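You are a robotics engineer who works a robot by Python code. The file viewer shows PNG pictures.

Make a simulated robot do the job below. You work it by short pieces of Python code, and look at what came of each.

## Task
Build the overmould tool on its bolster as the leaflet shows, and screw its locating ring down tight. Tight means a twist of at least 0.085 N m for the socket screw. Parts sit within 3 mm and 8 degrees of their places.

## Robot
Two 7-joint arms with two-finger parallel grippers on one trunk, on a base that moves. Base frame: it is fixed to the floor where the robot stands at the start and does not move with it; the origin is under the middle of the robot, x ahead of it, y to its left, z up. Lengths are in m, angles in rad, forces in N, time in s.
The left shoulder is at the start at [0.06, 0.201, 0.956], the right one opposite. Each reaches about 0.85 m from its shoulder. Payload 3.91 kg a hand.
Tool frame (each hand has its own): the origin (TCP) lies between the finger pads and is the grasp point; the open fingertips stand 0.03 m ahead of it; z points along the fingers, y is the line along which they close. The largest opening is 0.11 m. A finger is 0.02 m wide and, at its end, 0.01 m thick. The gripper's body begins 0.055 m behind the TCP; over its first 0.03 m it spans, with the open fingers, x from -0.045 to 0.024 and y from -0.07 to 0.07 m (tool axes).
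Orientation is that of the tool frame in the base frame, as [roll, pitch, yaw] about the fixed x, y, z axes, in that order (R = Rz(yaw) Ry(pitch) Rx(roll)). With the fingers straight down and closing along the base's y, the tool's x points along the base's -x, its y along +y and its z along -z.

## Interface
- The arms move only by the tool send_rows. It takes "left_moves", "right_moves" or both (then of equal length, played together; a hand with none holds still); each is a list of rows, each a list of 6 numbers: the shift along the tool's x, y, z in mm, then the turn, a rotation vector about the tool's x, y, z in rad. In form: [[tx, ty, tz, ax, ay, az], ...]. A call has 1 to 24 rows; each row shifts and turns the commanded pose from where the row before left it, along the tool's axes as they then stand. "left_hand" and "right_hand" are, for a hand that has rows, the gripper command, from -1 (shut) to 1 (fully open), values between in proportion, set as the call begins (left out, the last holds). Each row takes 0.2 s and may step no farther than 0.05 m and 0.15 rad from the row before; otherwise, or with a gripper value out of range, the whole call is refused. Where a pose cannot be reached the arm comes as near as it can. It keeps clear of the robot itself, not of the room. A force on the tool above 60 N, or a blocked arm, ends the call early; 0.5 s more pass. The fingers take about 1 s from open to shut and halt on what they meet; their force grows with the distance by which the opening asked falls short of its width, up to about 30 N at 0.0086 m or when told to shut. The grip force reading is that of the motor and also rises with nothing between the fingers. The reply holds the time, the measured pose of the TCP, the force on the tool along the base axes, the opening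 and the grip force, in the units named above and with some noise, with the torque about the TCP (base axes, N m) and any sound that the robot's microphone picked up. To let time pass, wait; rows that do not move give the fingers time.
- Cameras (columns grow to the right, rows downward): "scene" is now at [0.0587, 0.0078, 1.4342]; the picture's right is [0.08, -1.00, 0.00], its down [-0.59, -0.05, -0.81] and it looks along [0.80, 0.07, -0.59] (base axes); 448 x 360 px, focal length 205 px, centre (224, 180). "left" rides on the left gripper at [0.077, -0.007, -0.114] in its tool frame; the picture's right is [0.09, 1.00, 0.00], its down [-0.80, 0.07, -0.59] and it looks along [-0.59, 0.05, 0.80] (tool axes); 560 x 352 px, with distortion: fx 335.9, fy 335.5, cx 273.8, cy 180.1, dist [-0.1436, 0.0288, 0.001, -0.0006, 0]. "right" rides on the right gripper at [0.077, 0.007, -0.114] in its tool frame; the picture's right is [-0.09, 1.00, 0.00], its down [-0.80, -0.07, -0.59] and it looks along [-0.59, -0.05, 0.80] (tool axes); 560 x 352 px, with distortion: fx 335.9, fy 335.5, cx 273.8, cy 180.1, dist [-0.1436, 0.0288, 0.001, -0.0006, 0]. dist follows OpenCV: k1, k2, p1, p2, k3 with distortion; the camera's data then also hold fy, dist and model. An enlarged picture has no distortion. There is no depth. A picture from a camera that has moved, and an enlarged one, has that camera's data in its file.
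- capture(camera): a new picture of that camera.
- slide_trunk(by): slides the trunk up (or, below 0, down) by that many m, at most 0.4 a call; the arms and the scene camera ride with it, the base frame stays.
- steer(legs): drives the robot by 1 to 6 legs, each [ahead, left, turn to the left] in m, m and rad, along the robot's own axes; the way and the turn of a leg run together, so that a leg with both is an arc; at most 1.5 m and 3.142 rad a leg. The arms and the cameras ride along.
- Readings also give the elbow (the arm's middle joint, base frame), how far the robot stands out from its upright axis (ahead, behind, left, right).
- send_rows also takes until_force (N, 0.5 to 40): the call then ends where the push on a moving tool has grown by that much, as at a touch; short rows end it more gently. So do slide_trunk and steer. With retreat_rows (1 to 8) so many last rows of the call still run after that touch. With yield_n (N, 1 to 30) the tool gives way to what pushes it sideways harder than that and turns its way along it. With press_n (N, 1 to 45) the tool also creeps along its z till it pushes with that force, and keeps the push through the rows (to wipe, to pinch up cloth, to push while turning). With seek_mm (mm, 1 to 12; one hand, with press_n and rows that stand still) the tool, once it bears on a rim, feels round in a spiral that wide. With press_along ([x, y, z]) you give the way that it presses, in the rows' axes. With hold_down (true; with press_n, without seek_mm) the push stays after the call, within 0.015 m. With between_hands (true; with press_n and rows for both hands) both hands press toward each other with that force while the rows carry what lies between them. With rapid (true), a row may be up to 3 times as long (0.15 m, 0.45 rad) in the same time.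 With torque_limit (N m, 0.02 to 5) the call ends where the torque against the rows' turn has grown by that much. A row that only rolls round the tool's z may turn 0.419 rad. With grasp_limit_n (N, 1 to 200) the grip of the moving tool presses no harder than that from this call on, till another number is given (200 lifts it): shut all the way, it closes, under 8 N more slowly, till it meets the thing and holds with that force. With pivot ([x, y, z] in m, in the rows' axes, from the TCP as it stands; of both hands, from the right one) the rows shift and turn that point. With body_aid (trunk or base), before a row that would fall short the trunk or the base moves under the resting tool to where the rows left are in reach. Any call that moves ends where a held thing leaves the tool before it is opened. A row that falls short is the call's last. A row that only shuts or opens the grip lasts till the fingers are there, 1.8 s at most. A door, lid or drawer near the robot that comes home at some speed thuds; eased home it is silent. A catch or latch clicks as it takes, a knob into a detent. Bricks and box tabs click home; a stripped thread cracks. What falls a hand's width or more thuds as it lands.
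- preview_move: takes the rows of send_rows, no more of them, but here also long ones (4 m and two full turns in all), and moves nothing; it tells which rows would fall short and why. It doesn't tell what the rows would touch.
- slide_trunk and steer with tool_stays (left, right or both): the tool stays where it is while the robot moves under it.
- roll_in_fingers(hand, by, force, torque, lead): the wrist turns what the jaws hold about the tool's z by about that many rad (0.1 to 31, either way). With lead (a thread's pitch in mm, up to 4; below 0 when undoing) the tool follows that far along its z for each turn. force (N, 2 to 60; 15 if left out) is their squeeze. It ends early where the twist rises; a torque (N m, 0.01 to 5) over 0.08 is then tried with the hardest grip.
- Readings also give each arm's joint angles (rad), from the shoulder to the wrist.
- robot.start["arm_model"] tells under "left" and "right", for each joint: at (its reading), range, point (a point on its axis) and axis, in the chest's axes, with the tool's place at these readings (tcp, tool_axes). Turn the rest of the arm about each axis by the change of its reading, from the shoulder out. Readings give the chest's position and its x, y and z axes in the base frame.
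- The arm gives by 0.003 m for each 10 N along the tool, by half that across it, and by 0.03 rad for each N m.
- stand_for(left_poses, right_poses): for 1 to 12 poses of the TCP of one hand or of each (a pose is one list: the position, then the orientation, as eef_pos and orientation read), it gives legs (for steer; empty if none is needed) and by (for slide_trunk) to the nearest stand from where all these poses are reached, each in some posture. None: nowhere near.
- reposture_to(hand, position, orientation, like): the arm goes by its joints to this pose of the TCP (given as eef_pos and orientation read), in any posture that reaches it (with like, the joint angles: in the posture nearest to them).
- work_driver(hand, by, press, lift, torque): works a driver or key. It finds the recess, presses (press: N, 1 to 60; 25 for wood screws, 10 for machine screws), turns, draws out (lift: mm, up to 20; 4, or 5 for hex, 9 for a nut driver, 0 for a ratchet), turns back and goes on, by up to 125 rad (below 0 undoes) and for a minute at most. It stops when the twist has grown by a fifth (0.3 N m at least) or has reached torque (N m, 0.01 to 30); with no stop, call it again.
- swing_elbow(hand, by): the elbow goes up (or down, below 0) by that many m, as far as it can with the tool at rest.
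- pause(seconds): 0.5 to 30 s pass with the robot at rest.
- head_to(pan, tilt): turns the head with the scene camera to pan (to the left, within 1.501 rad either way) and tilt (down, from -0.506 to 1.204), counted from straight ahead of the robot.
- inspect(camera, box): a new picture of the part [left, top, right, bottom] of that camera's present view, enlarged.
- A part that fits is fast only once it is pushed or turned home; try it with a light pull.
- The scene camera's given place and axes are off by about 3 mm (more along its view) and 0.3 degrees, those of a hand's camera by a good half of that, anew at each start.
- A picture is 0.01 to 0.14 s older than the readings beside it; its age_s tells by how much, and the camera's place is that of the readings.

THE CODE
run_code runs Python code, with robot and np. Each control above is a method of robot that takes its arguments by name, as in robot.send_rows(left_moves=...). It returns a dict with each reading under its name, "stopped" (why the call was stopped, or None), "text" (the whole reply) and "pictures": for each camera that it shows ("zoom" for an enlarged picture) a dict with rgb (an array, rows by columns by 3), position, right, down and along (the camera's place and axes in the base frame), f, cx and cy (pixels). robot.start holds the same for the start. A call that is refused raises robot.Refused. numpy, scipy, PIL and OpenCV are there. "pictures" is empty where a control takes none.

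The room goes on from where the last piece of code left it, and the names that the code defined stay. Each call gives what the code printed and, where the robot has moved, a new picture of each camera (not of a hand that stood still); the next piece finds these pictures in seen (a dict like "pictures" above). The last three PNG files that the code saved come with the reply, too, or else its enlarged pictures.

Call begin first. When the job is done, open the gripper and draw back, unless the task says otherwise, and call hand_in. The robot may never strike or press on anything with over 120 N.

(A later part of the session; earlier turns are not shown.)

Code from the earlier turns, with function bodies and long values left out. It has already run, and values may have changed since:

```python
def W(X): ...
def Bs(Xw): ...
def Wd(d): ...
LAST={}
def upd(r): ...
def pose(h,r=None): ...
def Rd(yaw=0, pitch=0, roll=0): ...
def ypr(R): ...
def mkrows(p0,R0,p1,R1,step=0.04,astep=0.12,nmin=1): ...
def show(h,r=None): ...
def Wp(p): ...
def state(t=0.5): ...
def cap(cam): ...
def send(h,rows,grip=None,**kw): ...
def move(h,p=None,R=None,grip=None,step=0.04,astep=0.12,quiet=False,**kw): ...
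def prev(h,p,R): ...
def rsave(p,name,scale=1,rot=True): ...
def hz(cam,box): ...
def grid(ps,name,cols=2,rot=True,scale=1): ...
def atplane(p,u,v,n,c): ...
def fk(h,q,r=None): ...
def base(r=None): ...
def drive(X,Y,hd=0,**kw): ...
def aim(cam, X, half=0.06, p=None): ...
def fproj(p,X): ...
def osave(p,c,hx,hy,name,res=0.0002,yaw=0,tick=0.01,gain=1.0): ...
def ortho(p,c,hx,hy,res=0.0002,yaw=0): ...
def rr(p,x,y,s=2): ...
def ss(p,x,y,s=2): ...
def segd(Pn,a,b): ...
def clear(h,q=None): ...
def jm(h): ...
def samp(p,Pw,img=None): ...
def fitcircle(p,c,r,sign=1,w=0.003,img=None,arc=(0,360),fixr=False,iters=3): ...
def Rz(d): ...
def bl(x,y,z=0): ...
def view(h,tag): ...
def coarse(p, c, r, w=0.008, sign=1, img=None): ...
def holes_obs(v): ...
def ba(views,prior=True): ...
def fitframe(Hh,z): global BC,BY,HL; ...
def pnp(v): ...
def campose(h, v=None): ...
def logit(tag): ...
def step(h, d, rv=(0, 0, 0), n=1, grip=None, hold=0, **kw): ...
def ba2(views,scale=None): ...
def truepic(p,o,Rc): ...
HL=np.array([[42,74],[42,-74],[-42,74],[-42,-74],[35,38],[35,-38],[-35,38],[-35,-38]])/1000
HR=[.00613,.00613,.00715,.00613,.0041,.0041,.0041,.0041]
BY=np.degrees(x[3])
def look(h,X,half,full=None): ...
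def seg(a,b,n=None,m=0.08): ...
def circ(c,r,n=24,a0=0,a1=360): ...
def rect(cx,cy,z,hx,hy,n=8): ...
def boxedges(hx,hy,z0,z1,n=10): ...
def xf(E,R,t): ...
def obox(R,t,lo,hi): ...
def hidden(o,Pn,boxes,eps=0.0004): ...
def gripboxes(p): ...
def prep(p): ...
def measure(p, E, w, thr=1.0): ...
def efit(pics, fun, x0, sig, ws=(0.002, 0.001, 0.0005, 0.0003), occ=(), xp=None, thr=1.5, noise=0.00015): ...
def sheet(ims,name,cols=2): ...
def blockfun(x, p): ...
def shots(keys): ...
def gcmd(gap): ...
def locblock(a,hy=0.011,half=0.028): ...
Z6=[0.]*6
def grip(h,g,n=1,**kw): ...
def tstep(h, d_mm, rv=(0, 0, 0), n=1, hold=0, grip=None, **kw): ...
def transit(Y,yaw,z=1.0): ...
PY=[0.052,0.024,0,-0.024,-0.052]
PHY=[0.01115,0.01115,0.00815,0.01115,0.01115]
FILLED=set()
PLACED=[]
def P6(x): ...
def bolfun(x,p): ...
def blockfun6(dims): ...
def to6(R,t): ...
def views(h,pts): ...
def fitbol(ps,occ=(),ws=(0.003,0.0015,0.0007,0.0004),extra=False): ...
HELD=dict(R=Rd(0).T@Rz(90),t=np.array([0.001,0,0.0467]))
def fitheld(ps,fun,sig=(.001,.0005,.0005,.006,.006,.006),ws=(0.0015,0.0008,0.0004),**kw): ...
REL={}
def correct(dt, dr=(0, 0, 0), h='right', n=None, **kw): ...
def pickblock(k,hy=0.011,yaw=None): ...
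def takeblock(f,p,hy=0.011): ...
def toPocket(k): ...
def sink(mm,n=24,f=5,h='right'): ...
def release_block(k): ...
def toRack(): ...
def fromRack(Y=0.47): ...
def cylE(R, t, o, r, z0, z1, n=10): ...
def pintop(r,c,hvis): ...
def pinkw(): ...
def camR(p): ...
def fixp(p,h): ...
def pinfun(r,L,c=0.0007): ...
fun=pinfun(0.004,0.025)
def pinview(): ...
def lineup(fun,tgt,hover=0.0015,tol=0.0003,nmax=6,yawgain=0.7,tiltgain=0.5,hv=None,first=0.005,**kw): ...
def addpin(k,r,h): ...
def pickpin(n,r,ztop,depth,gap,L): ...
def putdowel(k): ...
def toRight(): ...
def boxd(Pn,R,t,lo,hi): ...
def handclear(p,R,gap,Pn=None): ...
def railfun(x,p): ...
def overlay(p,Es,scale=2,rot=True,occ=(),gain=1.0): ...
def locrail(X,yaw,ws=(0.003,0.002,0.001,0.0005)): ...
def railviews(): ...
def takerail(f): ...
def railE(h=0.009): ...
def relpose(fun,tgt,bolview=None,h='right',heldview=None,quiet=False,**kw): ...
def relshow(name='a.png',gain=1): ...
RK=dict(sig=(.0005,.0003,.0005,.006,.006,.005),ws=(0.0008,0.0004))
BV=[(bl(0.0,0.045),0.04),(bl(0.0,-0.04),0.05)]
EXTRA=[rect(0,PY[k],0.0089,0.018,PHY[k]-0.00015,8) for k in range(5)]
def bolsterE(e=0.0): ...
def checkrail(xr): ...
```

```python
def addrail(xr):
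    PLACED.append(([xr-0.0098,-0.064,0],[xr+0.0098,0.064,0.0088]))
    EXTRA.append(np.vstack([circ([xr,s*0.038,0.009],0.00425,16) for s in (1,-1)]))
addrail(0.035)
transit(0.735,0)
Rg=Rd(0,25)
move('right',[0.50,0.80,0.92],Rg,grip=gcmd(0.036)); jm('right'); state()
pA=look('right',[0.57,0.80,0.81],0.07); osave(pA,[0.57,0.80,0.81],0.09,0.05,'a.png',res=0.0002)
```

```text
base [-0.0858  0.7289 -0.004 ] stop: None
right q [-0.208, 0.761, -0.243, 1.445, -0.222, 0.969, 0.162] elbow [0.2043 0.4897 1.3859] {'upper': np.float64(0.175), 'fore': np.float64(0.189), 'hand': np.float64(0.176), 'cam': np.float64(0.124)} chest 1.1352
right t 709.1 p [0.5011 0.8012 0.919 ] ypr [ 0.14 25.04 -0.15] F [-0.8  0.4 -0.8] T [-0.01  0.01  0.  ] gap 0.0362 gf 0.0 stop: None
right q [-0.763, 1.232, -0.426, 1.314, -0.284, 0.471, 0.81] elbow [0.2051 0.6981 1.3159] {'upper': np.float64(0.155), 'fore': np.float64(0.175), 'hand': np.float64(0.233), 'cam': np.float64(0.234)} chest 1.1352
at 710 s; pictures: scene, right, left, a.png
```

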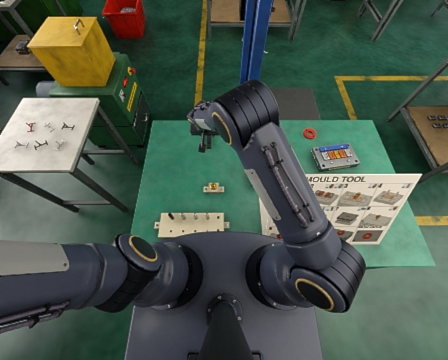

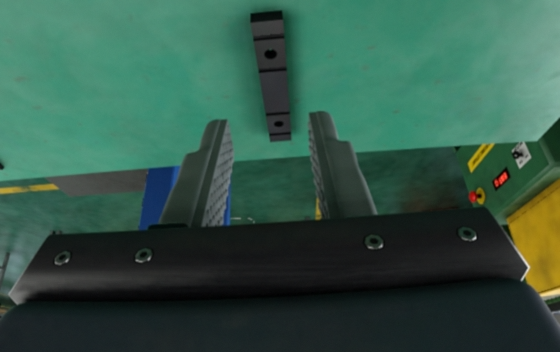

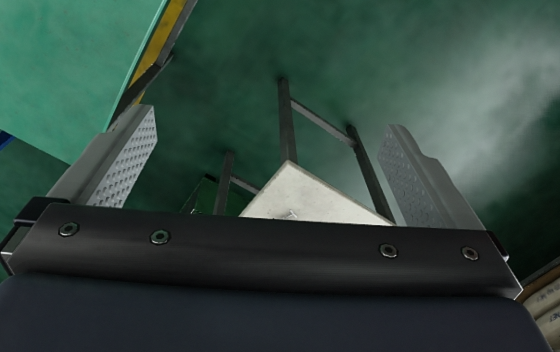

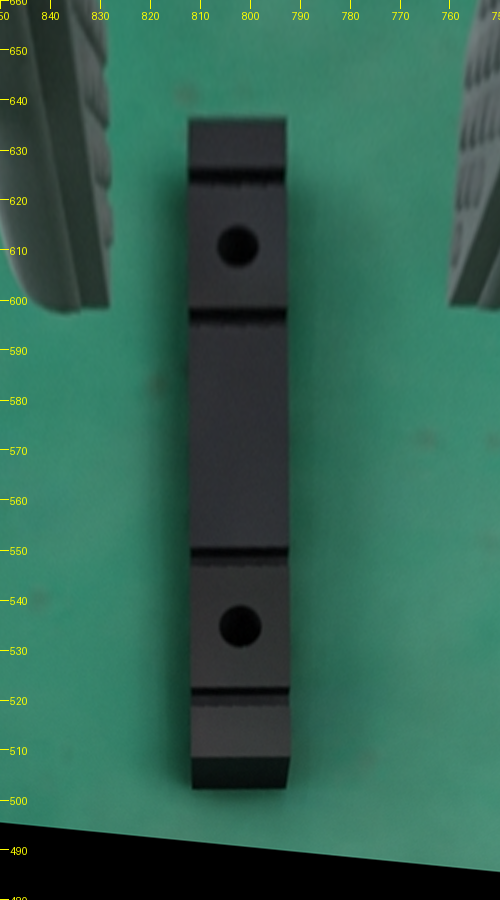

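```python
Rg=Rd(0.4,25); tip=np.array([0.572,0.8023,0.8068])
prev('right',tip-Rg[:,2]*0.03,Rg)
move('right',tip-Rg[:,2]*0.06,Rg,step=0.02); jm('right'); state()
f,ims=locrail([0.5727,0.8023],90.4)
tip=np.r_[f['x'][:2],0.8068]; pp=pose('right')[0]
r=step('right',tip-Rg[:,2]*0.03-pp,n=12,until_force=4); show('right')
if not r['stopped']:
    grip('right',-1)
    step('right',[0,0,0.008],n=3); step('right',[-0.13,0,0],n=8); state(); show('right')
    sink(12,n=16,f=3); grip('right',gcmd(0.036)); tstep('right',[0,0,-50],n=4)
    move('right',[0.443,0.802,0.875],Rd(0,0),quiet=True); move('right',[0.443,0.802,0.858],Rd(0,0)); jm('right'); state()
    f,ims=locrail([0.443,0.802],90.4); sheet(ims,'a.png')
```

```text
every row is in reach
right t 711.0 p [0.5456 0.801  0.8611] ypr [ 0.42 24.81  0.21] F [-0.2 -1.1  0.4] T [-0.01  0.01  0.  ] gap 0.0362 gf 0.0 stop: None
right q [-0.627, 1.417, -0.384, 1.063, -0.279, 0.494, 0.749] elbow [0.2438 0.6937 1.252 ] {'upper': np.float64(0.113), 'fore': np.float64(0.146), 'hand': np.float64(0.261), 'cam': np.float64(0.263)} chest 1.1352
rail [0.5726 0.8018 0.8012] 90.33175666204563 161 0.98 in tool [ 1.2944 -0.0405 65.7819] -0.08145627363791164
right t 714.3 p [0.56   0.8021 0.8344] ypr [ 0.42 24.92  0.21] F [-0.3 -0.7  0.5] T [-0.02 -0.01  0.03] gap 0.0362 gf 0.0 stop: None
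right t 715.6 p [0.56   0.802  0.8344] ypr [ 0.42 24.81  0.21] F [ 1.4 -0.3 -0.6] T [ 0.05  0.14 -0.03] gap 0.0195 gf 30.1 stop: None
right t 719.2 p [0.4297 0.8008 0.8413] ypr [ 0.42 24.69  0.15] F [-0.4  0.2 -1.7] T [ 0.02 -0.02  0.01] gap 0.0195 gf 30.1 stop: None
sank 6.7 of 12 F [ 0.4  0.1 -0.6] stopped
right t 724.1 p [0.4304 0.8026 0.8348] ypr [ 0.42 24.75  0.15] F [0.2 0.3 0.4] T [-0.03 -0.01 -0.01] gap 0.0364 gf 0.0 stop: None
right t 727.1 p [0.4431 0.8014 0.857 ] ypr [-0.44  0.29 -0.03] F [ 0.2  0.7 -0.6] T [0.02 0.04 0.01] gap 0.0364 gf 0.1 stop: None
right q [-0.567, 1.325, -0.195, 1.162, -0.159, 0.834, 0.625] elbow [0.2508 0.6655 1.2745] {'upper': np.float64(0.119), 'fore': np.float64(0.147), 'hand': np.float64(0.221), 'cam': np.float64(0.232)} chest 1.1352
rail [0.4425 0.8015 0.8007] 90.38290909041841 131 0.97 in tool [ 0.7009  0.6459 57.1844] 0.7444188065212529
at 728 s; pictures: scene, right, a.png
```

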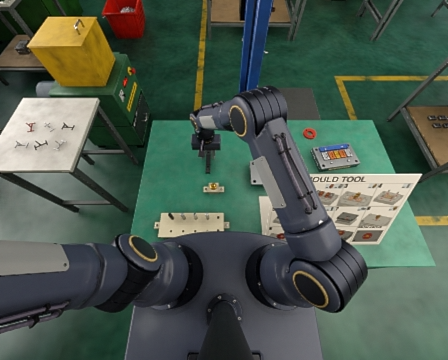

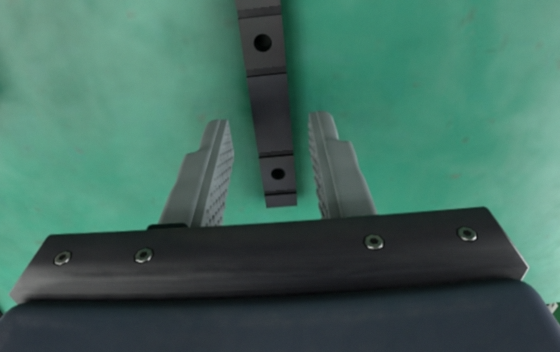

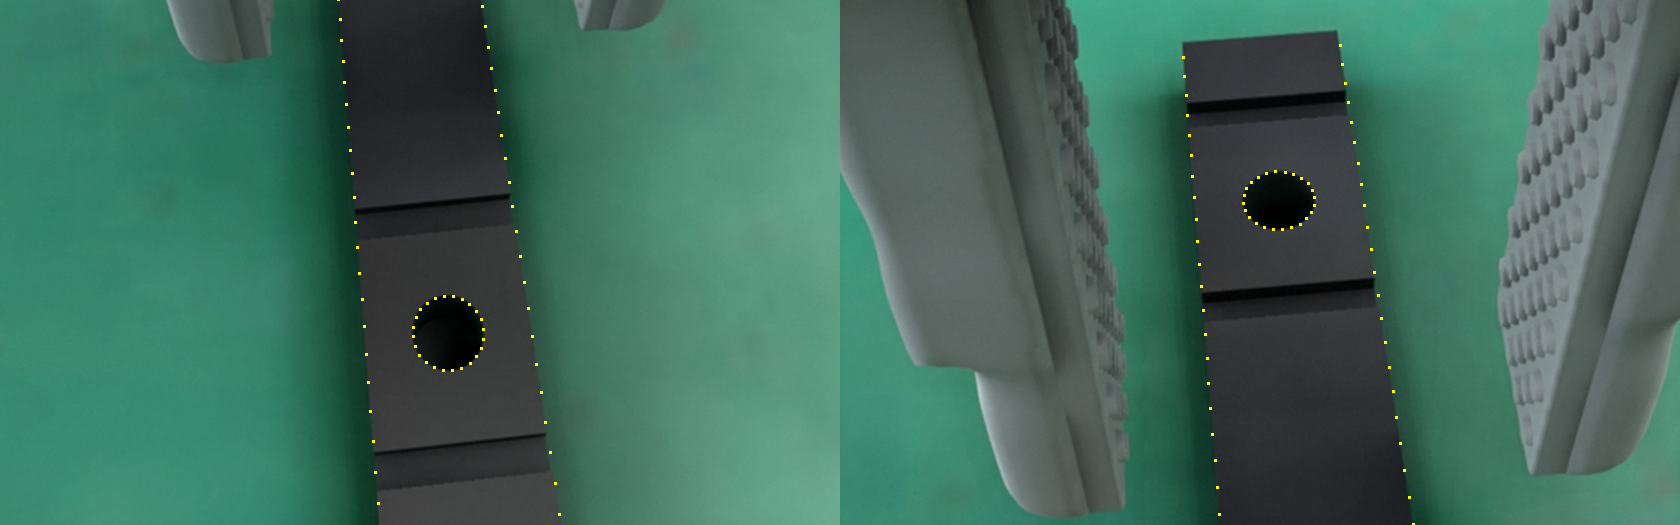

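```python
ims=takerail(f)
transit(0.47,0)
move('right',bl(-0.035,0,0.035+0.04),Rd(BY-90,0),quiet=True); jm('right')
t,r=lineup(railfun,[-0.035,0,0.009],hover=0.0015,tol=0.0004,hv=railviews,bolview=BV,tiltgain=0.8,**RK); relshow()
```

```text
right t 731.6 p [0.4423 0.8011 0.8363] ypr [ 0.54  0.06 -0.21] F [-1.3 -0.2  0.3] T [ 0.   -0.11 -0.03] gap 0.0195 gf 30.3 stop: None
right t 734.4 p [0.4412 0.8022 0.886 ] ypr [ 0.54  0.06 -0.09] F [-0.5  0.2 -1.2] T [-0.02 -0.03  0.01] gap 0.0195 gf 30.0 stop: None
[ 0.1563  0.0578 35.3576] [-0.0602 -0.1688 90.6163] [ 0.2111  0.1264  0.3812 13.7185  5.2749  1.0284] 89 0.898876404494382
base [-0.0874  0.4735  0.005 ] stop: None
right q [-0.208, 0.763, -0.248, 1.443, -0.218, 0.969, 0.147] elbow [0.2052 0.2362 1.3807] {'upper': np.float64(0.173), 'fore': np.float64(0.189), 'hand': np.float64(0.178), 'cam': np.float64(0.125)} chest 1.1351
right q [-0.295, 0.904, -0.572, 1.639, 0.145, 0.66, 1.22] elbow [0.228  0.2734 1.3586] {'upper': np.float64(0.161), 'fore': np.float64(0.121), 'hand': np.float64(0.093), 'cam': np.float64(0.144)} chest 1.1361
off mm [-0.3   0.35 31.35] deg [-0.23  0.03  0.08] | held [ 0.11  0.07 35.47] 87 0.87 | bol [ 0.3  0.5 -0.4] 380 0.59 F [ 0.4  0.5 -2. ]
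off mm [-0.54 -0.02  4.19] deg [ 0.45 -0.04  0.17] | held [ 0.09  0.07 35.44] 88 0.94 | bol [0.9 0.2 0.8] 294 0.63 F [ 0.8  0.3 -2. ]
off mm [ 0.11 -0.16  2.81] deg [ 0.45 -0.    0.17] | held [ 0.13  0.07 35.38] 88 0.92 | bol [ 0.4  0.1 -0.2] 287 0.64 F [ 0.1 -0.2 -2.4]
off mm [0.1  0.7  0.97] deg [ 0.43 -0.26 -0.1 ] | held [ 0.06  0.06 35.44] 89 0.92 | bol [0.  0.  0.5] 290 0.64 F [-0.   0.1 -1.9]
off mm [-0.11  0.18  1.9 ] deg [ 0.39 -0.23 -0.11] | held [ 0.13  0.07 35.41] 87 0.94 | bol [ 0.  -0.2 -0.3] 289 0.64 F [ 0.   0.5 -1.3]
at 751 s; pictures: scene, right, left, a.png
```

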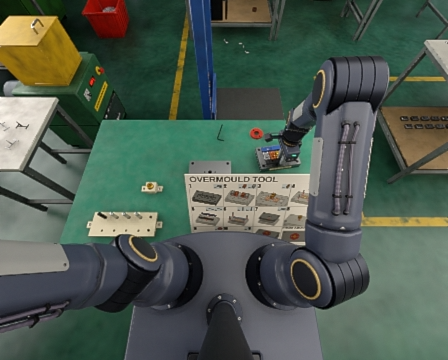

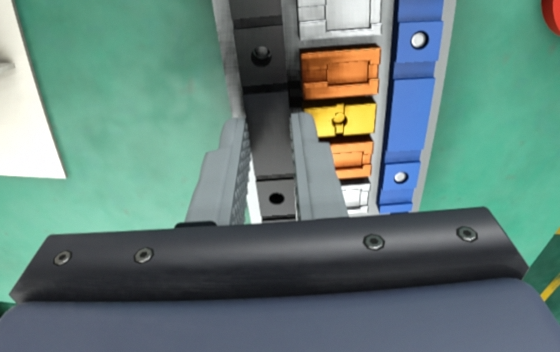

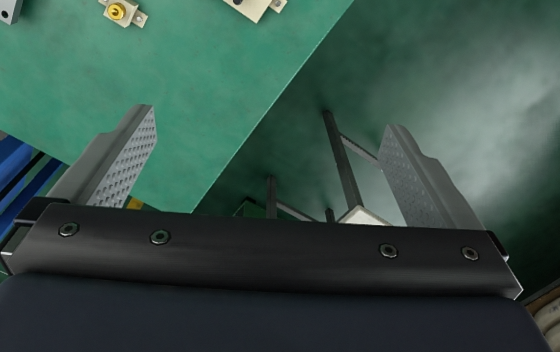

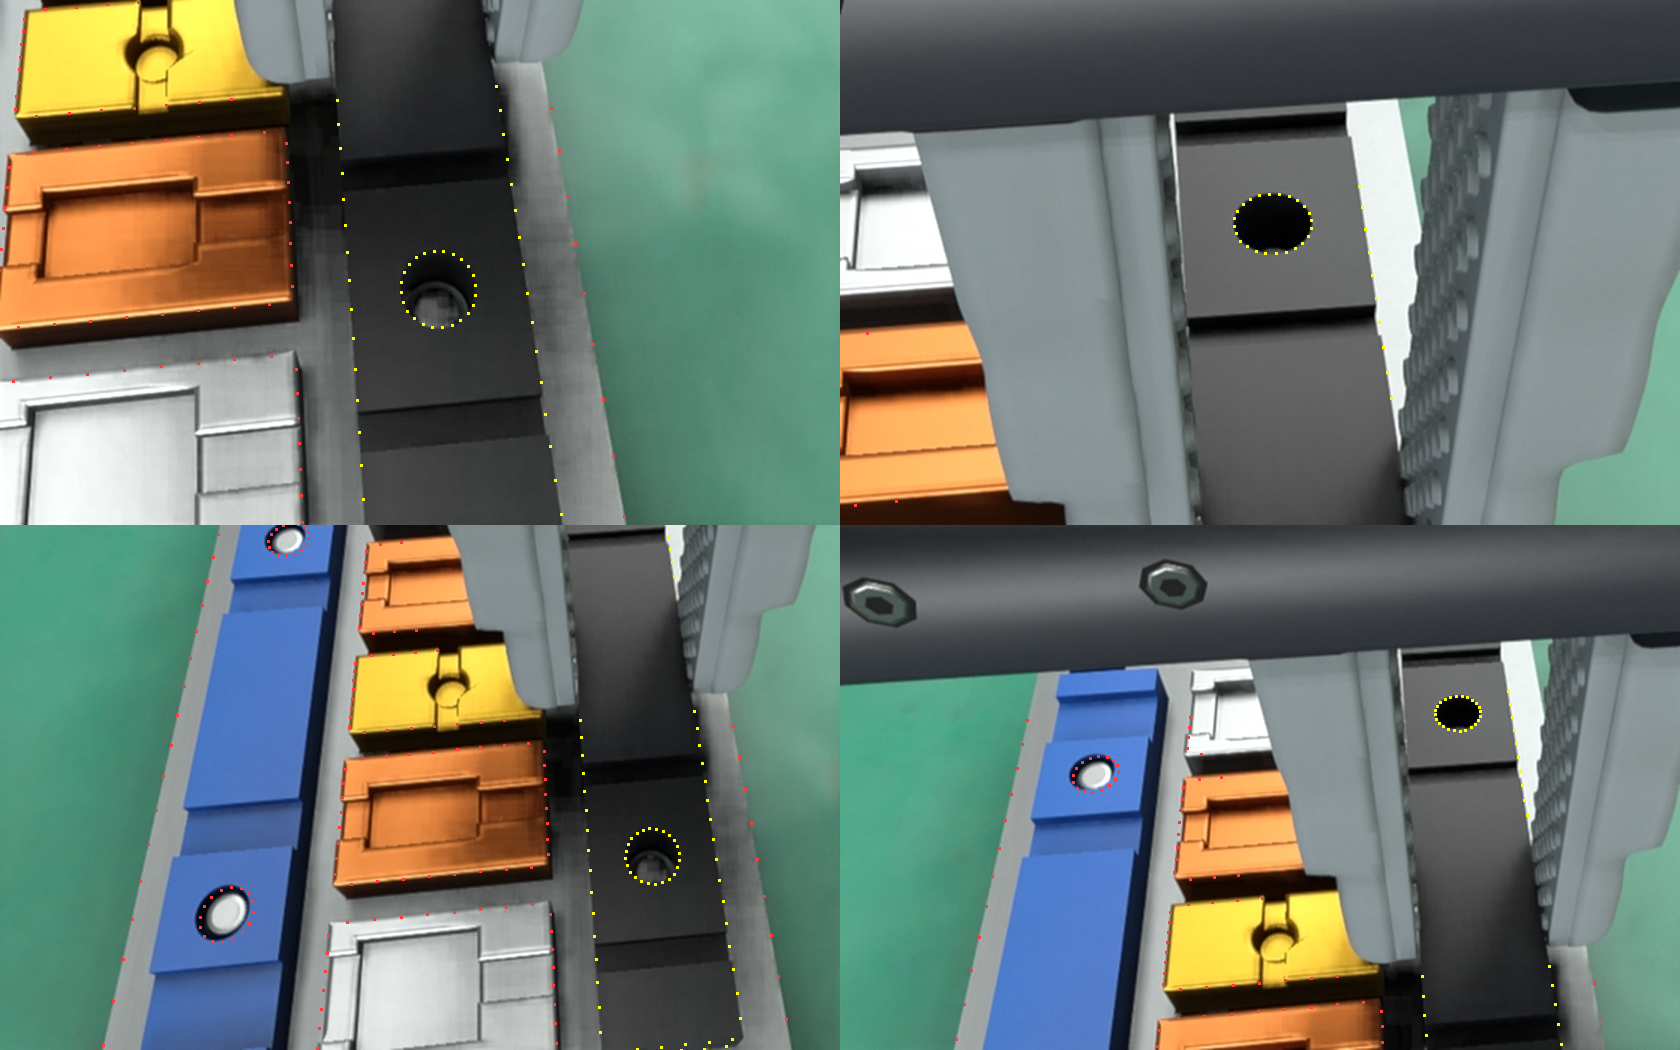

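```python
EXTRA=EXTRA[:5]
sink(10,n=24,f=3)
t,r=relpose(railfun,[-0.035,0,0.0],heldview=railviews(),bolview=BV,**RK)
if t[2]<0.0055 and abs(r[0])<0.02:
    tstep('right',[0,0,-0.5]); grip('right',gcmd(0.026)); tstep('right',[0,0,-30],n=4); grip('right',gcmd(0.07))
    ims=checkrail(-0.035)
    move('right',bl(-0.015,0,0.10),Rd(BY,0),grip=1); state()
    ims.append(overlay(look('right',bl(0,0,0.005),0.058),[],1.5)); sheet(ims,'a.png')
else: relshow()
```

```text
sank 8.1 of 10 F [ 0.5 -1.6 -0.5] stopped
off mm [-0.2   0.16  3.94] deg [ 0.25 -0.18 -0.27] | held [ 0.12  0.06 35.47] 89 0.92 | bol [-0.3  0.3 -1. ] 228 0.71 F [ 0.5 -1.4 -1.4]
right t 759.0 p [0.4194 0.2373 0.8709] ypr [-80.94  -0.17   0.09] F [ 0.7 -0.  -0.8] T [0.01 0.01 0.03] gap 0.0254 gf 0.0 stop: None
right t 761.8 p [0.4187 0.2375 0.8997] ypr [-80.88  -0.11  -0.03] F [-0.6  0.4  0.1] T [ 0.03 -0.01  0.02] gap 0.0705 gf 0.0 stop: None
rail in bolster [-34.8528  -0.7078   0.4587] [-0.2903  0.0746  0.5288] 0.8244274809160306
right t 765.1 p [0.4399 0.2401 0.9305] ypr [9.36 0.11 0.03] F [-0.5  0.2 -0.9] T [-0.01 -0.04  0.  ] gap 0.1097 gf 0.2 stop: None
at 766 s; pictures: scene, right, a.png
```

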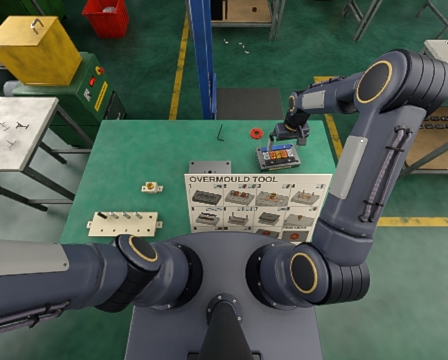

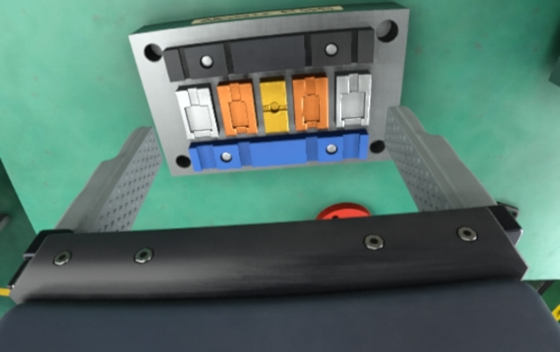

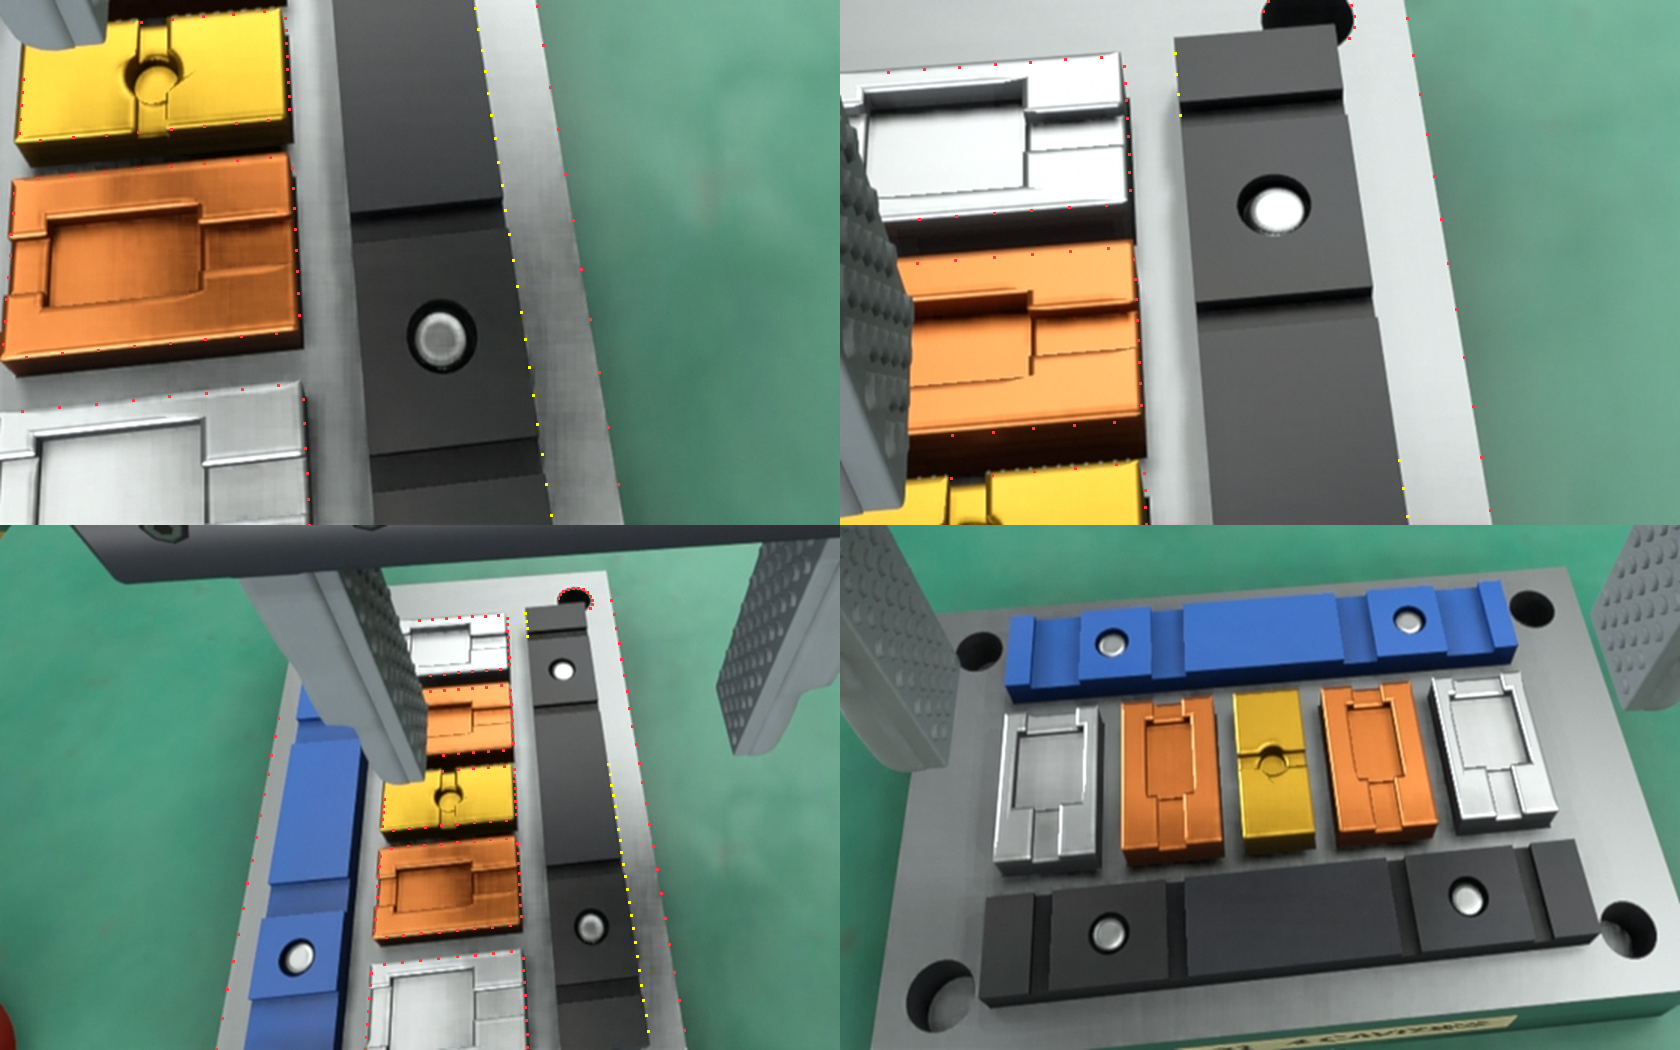

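```python
addrail(-0.035); EXTRA=EXTRA[:5]
def pillarview():
    pp,R=pose('right'); return [(pp+R@(HELD['t']-[0,0,0.012]),0.016),(pp+R@(HELD['t']-[0,0,0.045]),0.016)]
def topillar(k):
    fromRack(0.47)
    X=bl(*HL[k],HELD['t'][2]+0.03)
    move('right',[X[0],X[1],0.99],Rd(BY,0),quiet=True); move('right',X,Rd(BY,0),quiet=True); jm('right')
    return lineup(fun,[*HL[k],0],hover=0.002,tol=0.0004,yawgain=0,tiltgain=0.8,hv=pillarview,bolview=[(bl(HL[k][0]*0.5,HL[k][1]*0.7),0.055)],sig=(.0005,.0003,.0001,.01,.01,1e-5),ws=(0.0006,0.0003))
toRack(); ims=pickpin('p1',0.006,0.859,20,0.026,0.058); sheet(ims,'b.png')
fun=pinfun(0.006,0.058)
t,r=topillar(1); relshow()
```

```text
base [-0.0852  0.732   0.001 ] stop: None
right q [-0.185, 0.752, -0.211, 1.449, -0.25, 0.977, 0.169] elbow [0.2035 0.491  1.38  ] {'upper': np.float64(0.173), 'fore': np.float64(0.19), 'hand': np.float64(0.177), 'cam': np.float64(0.126)} chest 1.1354
base [-0.3284  0.7407  0.001 ] stop: None
right q [-0.695, 1.056, -0.141, 1.162, -0.178, 1.14, 0.703] elbow [-0.0445  0.6594  1.3568] {'upper': np.float64(0.344), 'fore': np.float64(0.246), 'hand': np.float64(0.152), 'cam': np.float64(0.262)} chest 1.1362
right t 777.0 p [0.1734 0.842  1.0197] ypr [ 0.2  -0.06  0.09] F [ 0.1 -0.2 -0.8] T [-0.01  0.02 -0.02] gap 0.1097 gf 0.0 stop: None
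p1 [0.1787 0.7932 0.859 ] 0.74 [-1.1952 -1.5512 42.3404]
right t 783.3 p [0.1796 0.7948 0.8703] ypr [ 0.14 -0.23  0.15] F [-0.2 -0.3  0. ] T [-0.01 -0.02  0.  ] gap 0.0106 gf 30.3 stop: None
held [ 0.8841 -0.1036 69.3563] 42 0.9523809523809523
base [-0.0877  0.7348  0.001 ] stop: None
base [-0.0827  0.4667  0.001 ] stop: None
right q [-0.192, 0.757, -0.216, 1.45, -0.244, 0.965, 0.176] elbow [0.2015 0.2268 1.3836] {'upper': np.float64(0.174), 'fore': np.float64(0.188), 'hand': np.float64(0.176), 'cam': np.float64(0.124)} chest 1.1356
right q [0.066, 0.953, -0.173, 1.185, -0.257, 0.969, -0.182] elbow [0.2508 0.1834 1.3119] {'upper': np.float64(0.138), 'fore': np.float64(0.159), 'hand': np.float64(0.224), 'cam': np.float64(0.165)} chest 1.1356
off mm [-0.1  -0.68 29.42] deg [-0.22  0.09  0.15] | held [ 0.79 -0.04 69.35] 57 0.96 | bol [-1.  -0.2  1.5] 155 0.68 F [-0.3  0.3 -1.1]
off mm [0.55 0.91 5.11] deg [-0.17 -0.08  0.15] | held [ 0.72 -0.02 69.35] 56 1.0 | bol [-0.5  0.8  0.5] 150 0.67 F [-0.1  1.   0.1]
off mm [ 0.21 -0.58  3.29] deg [-0.22 -0.05  0.16] | held [ 0.69 -0.05 69.35] 58 1.0 | bol [0.3 0.6 0.6] 159 0.66 F [ 0.1  0.1 -0.4]
off mm [ 0.24 -0.16  2.02] deg [-0.22  0.01  0.17] | held [ 0.7  -0.03 69.35] 58 1.0 | bol [-0.8  0.6  0.8] 154 0.64 F [1.2 0.1 0. ]
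at 808 s; pictures: scene, right, left, b.png, a.png
```

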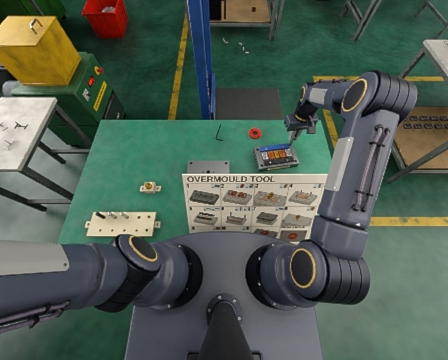

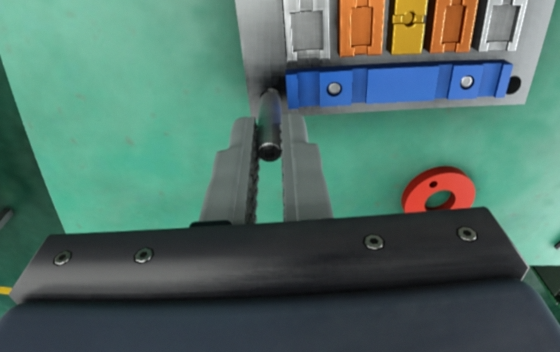

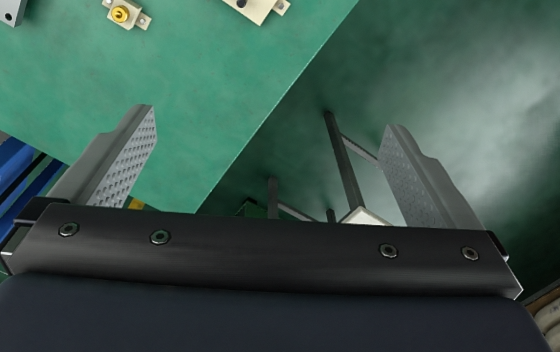

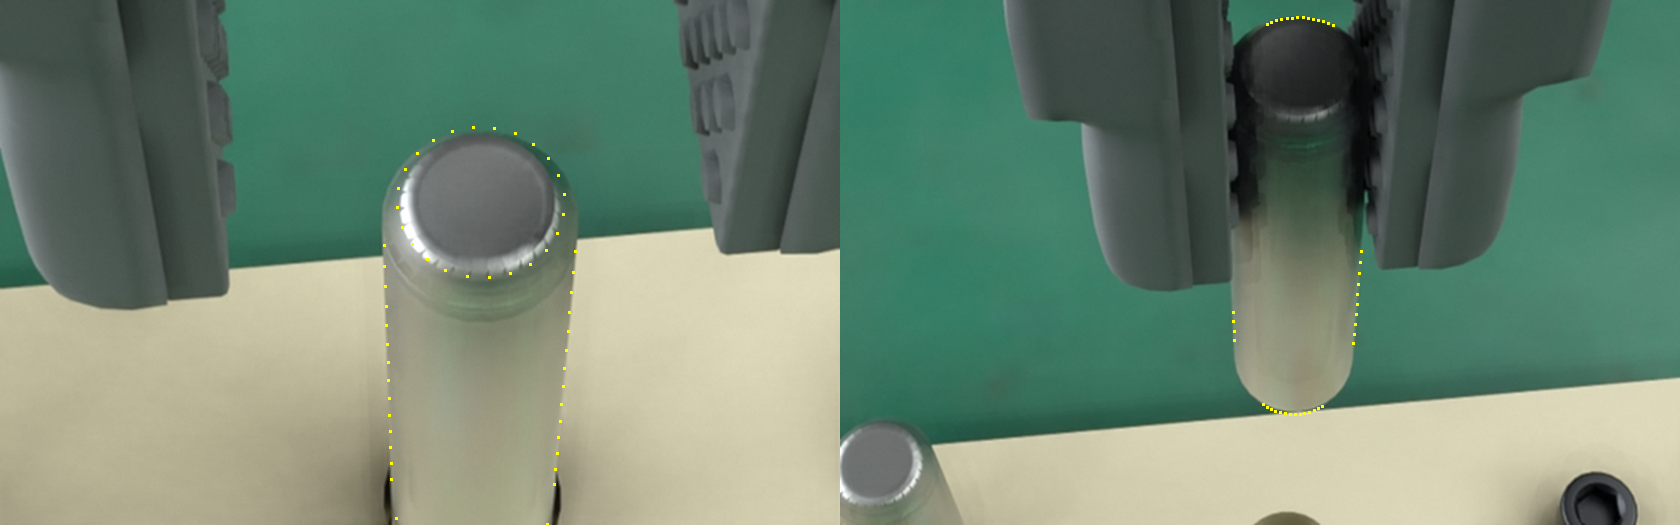

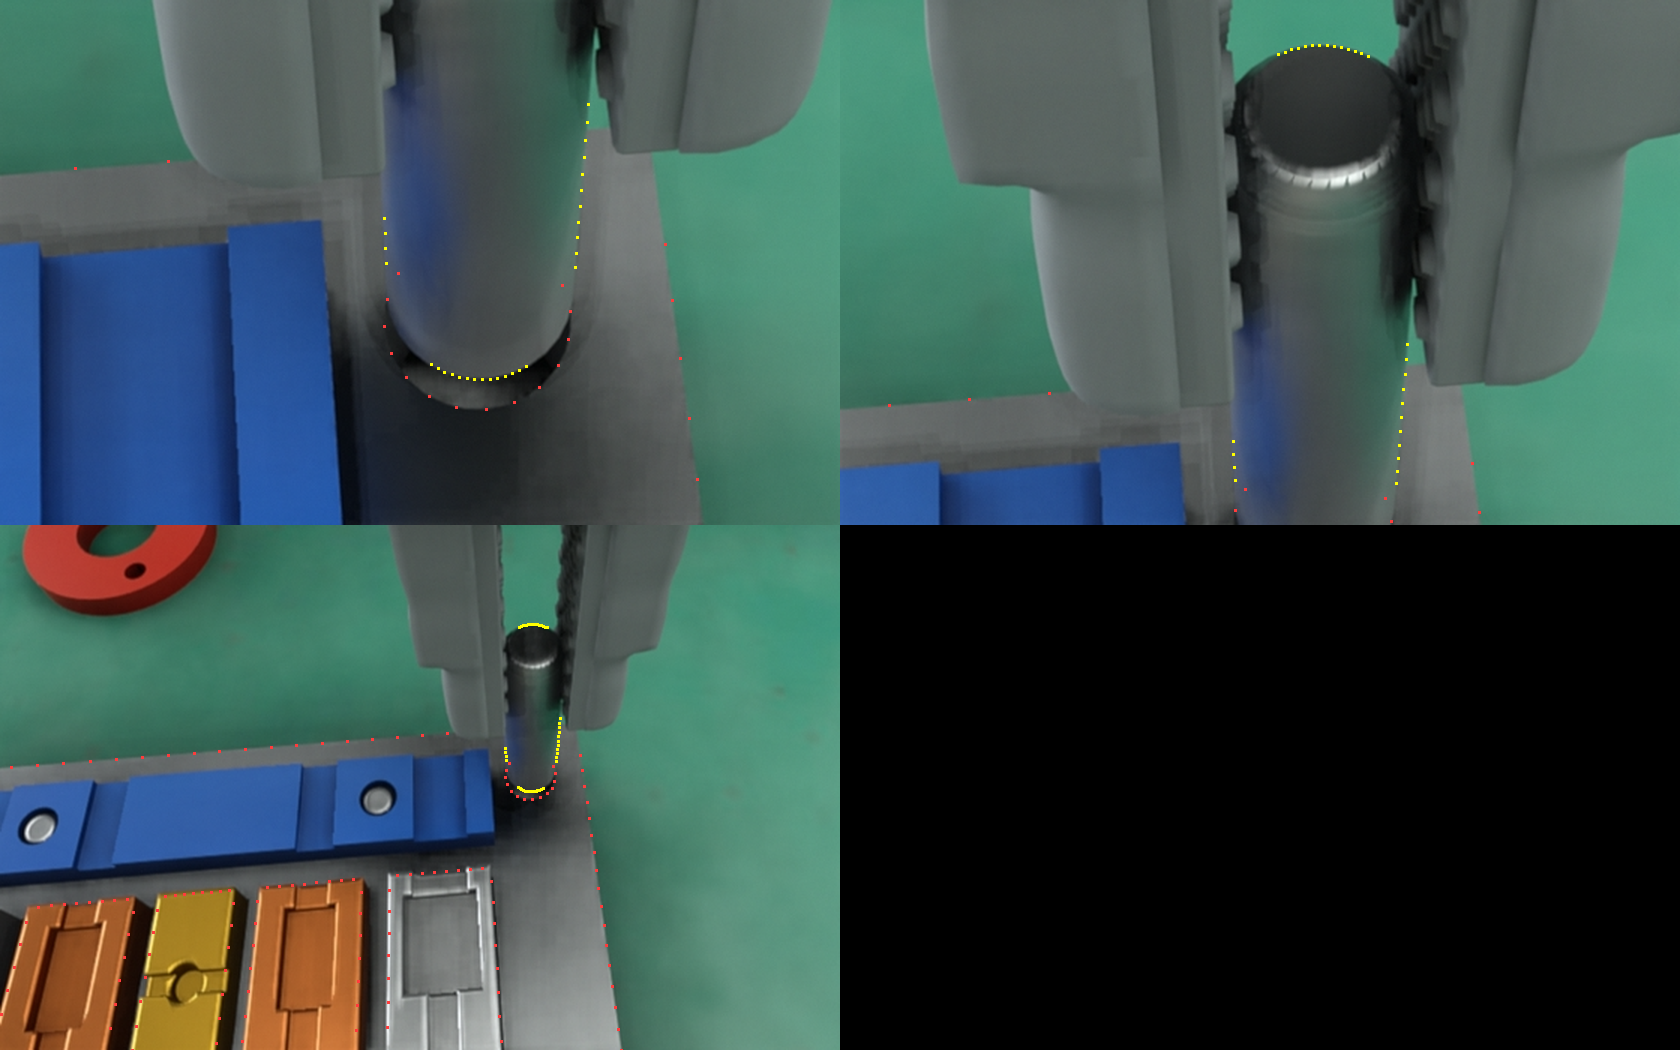

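```python
z0=pose('right')[0][2]-t[2]
sink(22,n=24,f=6); print('depth',(z0-pose('right')[0][2])*1000)
send('right',[Z6]*5,press_n=8); show('right'); print('depth',(z0-pose('right')[0][2])*1000)
rsave(look('right',bl(*HL[1],0.02),0.03),'a.png',2)
```

```text
sank 21.2 of 22 F [ 2.3 -1.1  1.2] 
depth 19.17644544791397
right t 814.9 p [0.5084 0.1772 0.881 ] ypr [ 9.42 -0.    0.09] F [ 1.1 -0.8  7.3] T [-0.05 -0.08  0.  ] gap 0.0106 gf 29.8 stop: None
depth 19.276445447913957
at 815 s; pictures: scene, right, a.png
```

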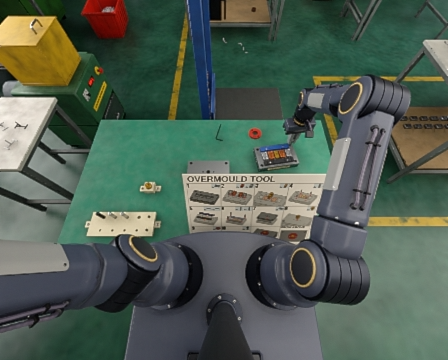

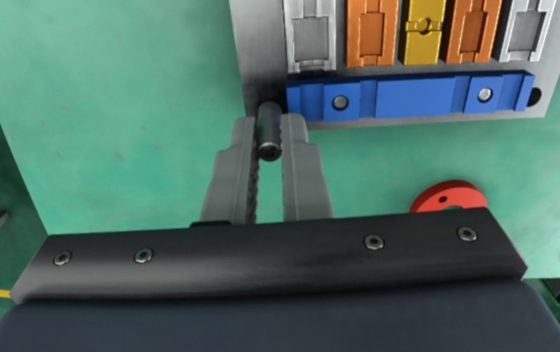

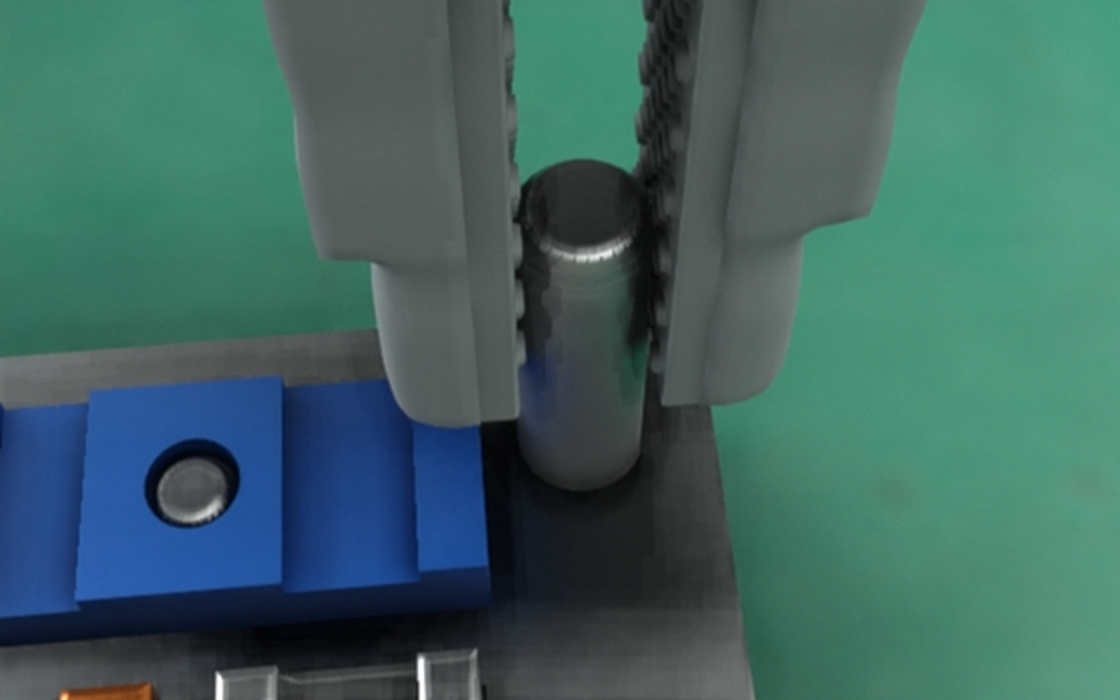

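```python
def freepillar(k,r):
    tstep('right',[0,0,-1.5]); grip('right',gcmd(2*r+0.014)); tstep('right',[0,0,-45],n=4); state(); addpin(k,r,0.039)
    ps=views('right',[(bl(*HL[k],0.02),0.025),(bl(HL[k][0]*0.5,HL[k][1]*0.7),0.055)]); fb=fitbol(ps[1:]); Rb,tb=P6(fb['x'])
    return overlay(ps[0],[(xf(circ([*HL[k],0.0385],r-0.001,24),Rb,tb),[])],1.5)
def seatpillar():
    z0=pose('right')[0][2]-REL['t'][2]
    sink(REL['t'][2]*1000+19.5,n=24,f=6); dep=(z0-pose('right')[0][2])*1000; assert dep>16,dep
    send('right',[Z6]*5,press_n=8); show('right'); print('depth',(z0-pose('right')[0][2])*1000)
i0=freepillar(1,0.006)
toRack(); ims=pickpin('p2',0.006,0.859,20,0.026,0.058)
t,r=topillar(0); seatpillar(); i1=freepillar(0,0.006)
sheet([i0]+ims+[i1],'a.png')
```

```text
right t 817.0 p [0.5086 0.1775 0.8814] ypr [ 9.42 -0.23  0.09] F [ 1.1  0.7 -0.3] T [ 0.01 -0.02  0.01] gap 0.0257 gf 0.1 stop: None
base [-0.0935  0.731  -0.001 ] stop: None
right q [-0.187, 0.757, -0.215, 1.447, -0.246, 0.969, 0.171] elbow [0.1997 0.4889 1.3762] {'upper': np.float64(0.178), 'fore': np.float64(0.187), 'hand': np.float64(0.173), 'cam': np.float64(0.12)} chest 1.1359
base [-0.3283  0.7364  0.003 ] stop: None
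right q [-0.691, 1.07, -0.145, 1.133, -0.175, 1.15, 0.698] elbow [-0.0395  0.6566  1.3518] {'upper': np.float64(0.339), 'fore': np.float64(0.245), 'hand': np.float64(0.151), 'cam': np.float64(0.259)} chest 1.1355
right t 830.9 p [0.1821 0.8427 1.0201] ypr [0.02 0.17 0.03] F [-0.7 -0.4 -0.2] T [ 0.   -0.01  0.02] gap 0.0257 gf 0.0 stop: None
p2 [0.1784 0.8392 0.859 ] 0.74 [-0.8666 -0.5076 42.1854]
right t 836.6 p [0.1799 0.8383 0.8693] ypr [ 0.08 -0.4  -0.09] F [-0.9 -0.6 -0.4] T [0.01 0.01 0.  ] gap 0.0108 gf 30.0 stop: None
held [ 0.5663  0.0984 68.2917] 42 0.8095238095238095
base [-0.0848  0.7354  0.002 ] stop: None
base [-0.0873  0.4684  0.002 ] stop: None
right q [-0.19, 0.752, -0.222, 1.456, -0.244, 0.969, 0.169] elbow [0.1979 0.2234 1.3839] {'upper': np.float64(0.178), 'fore': np.float64(0.185), 'hand': np.float64(0.17), 'cam': np.float64(0.118)} chest 1.1355
right q [-0.199, 0.981, -0.171, 1.333, -0.265, 0.887, 0.112] elbow [0.2443 0.2543 1.3313] {'upper': np.float64(0.147), 'fore': np.float64(0.158), 'hand': np.float64(0.199), 'cam': np.float64(0.139)} chest 1.1362
off mm [-1.35 -1.52 29.41] deg [ 0.26 -0.32 -0.17] | held [-0.01  0.02 68.28] 55 0.98 | bol [0.1 0.1 0.5] 196 0.63 F [-0.2 -0.9 -0.8]
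off mm [-0.57 -1.03  5.61] deg [-0.37 -0.52 -0.17] | held [ 0.    0.   68.29] 56 1.0 | bol [-0.2 -0.4  0.3] 182 0.73 F [ 0.6 -0.9 -0.6]
off mm [-0.52 -0.38  3.65] deg [-0.37 -0.51 -0.17] | held [ 0.02 -0.   68.29] 56 1.0 | bol [-0.2 -0.2 -0.1] 187 0.66 F [ 1.2  0.9 -0.6]
off mm [0.5  0.08 2.79] deg [-0.35 -0.51 -0.15] | held [-0.01  0.   68.29] 56 1.0 | bol [-0.4 -0.8 -0.7] 186 0.69 F [ 0.   0.2 -1.4]
off mm [ 0.39 -0.33  1.84] deg [-0.38 -0.39 -0.15] | held [ 0.01 -0.01 68.29] 56 1.0 | bol [0.1 0.1 0.4] 188 0.65 F [ 0.3  0.4 -0.8]
sank 21.3 of 21.3 F [2.  0.2 3.9] 
right t 868.0 p [0.4841 0.3224 0.8799] ypr [ 9.19 -0.17 -0.32] F [1.2 0.5 7.9] T [-0.   -0.07 -0.01] gap 0.0108 gf 30.1 stop: None
depth 19.56164169987973
right t 870.3 p [0.484  0.3223 0.8798] ypr [ 9.31 -0.46 -0.38] F [-0.5 -0.3  0.1] T [0.01 0.   0.01] gap 0.0256 gf 0.0 stop: None
at 872 s; pictures: scene, right, a.png
```

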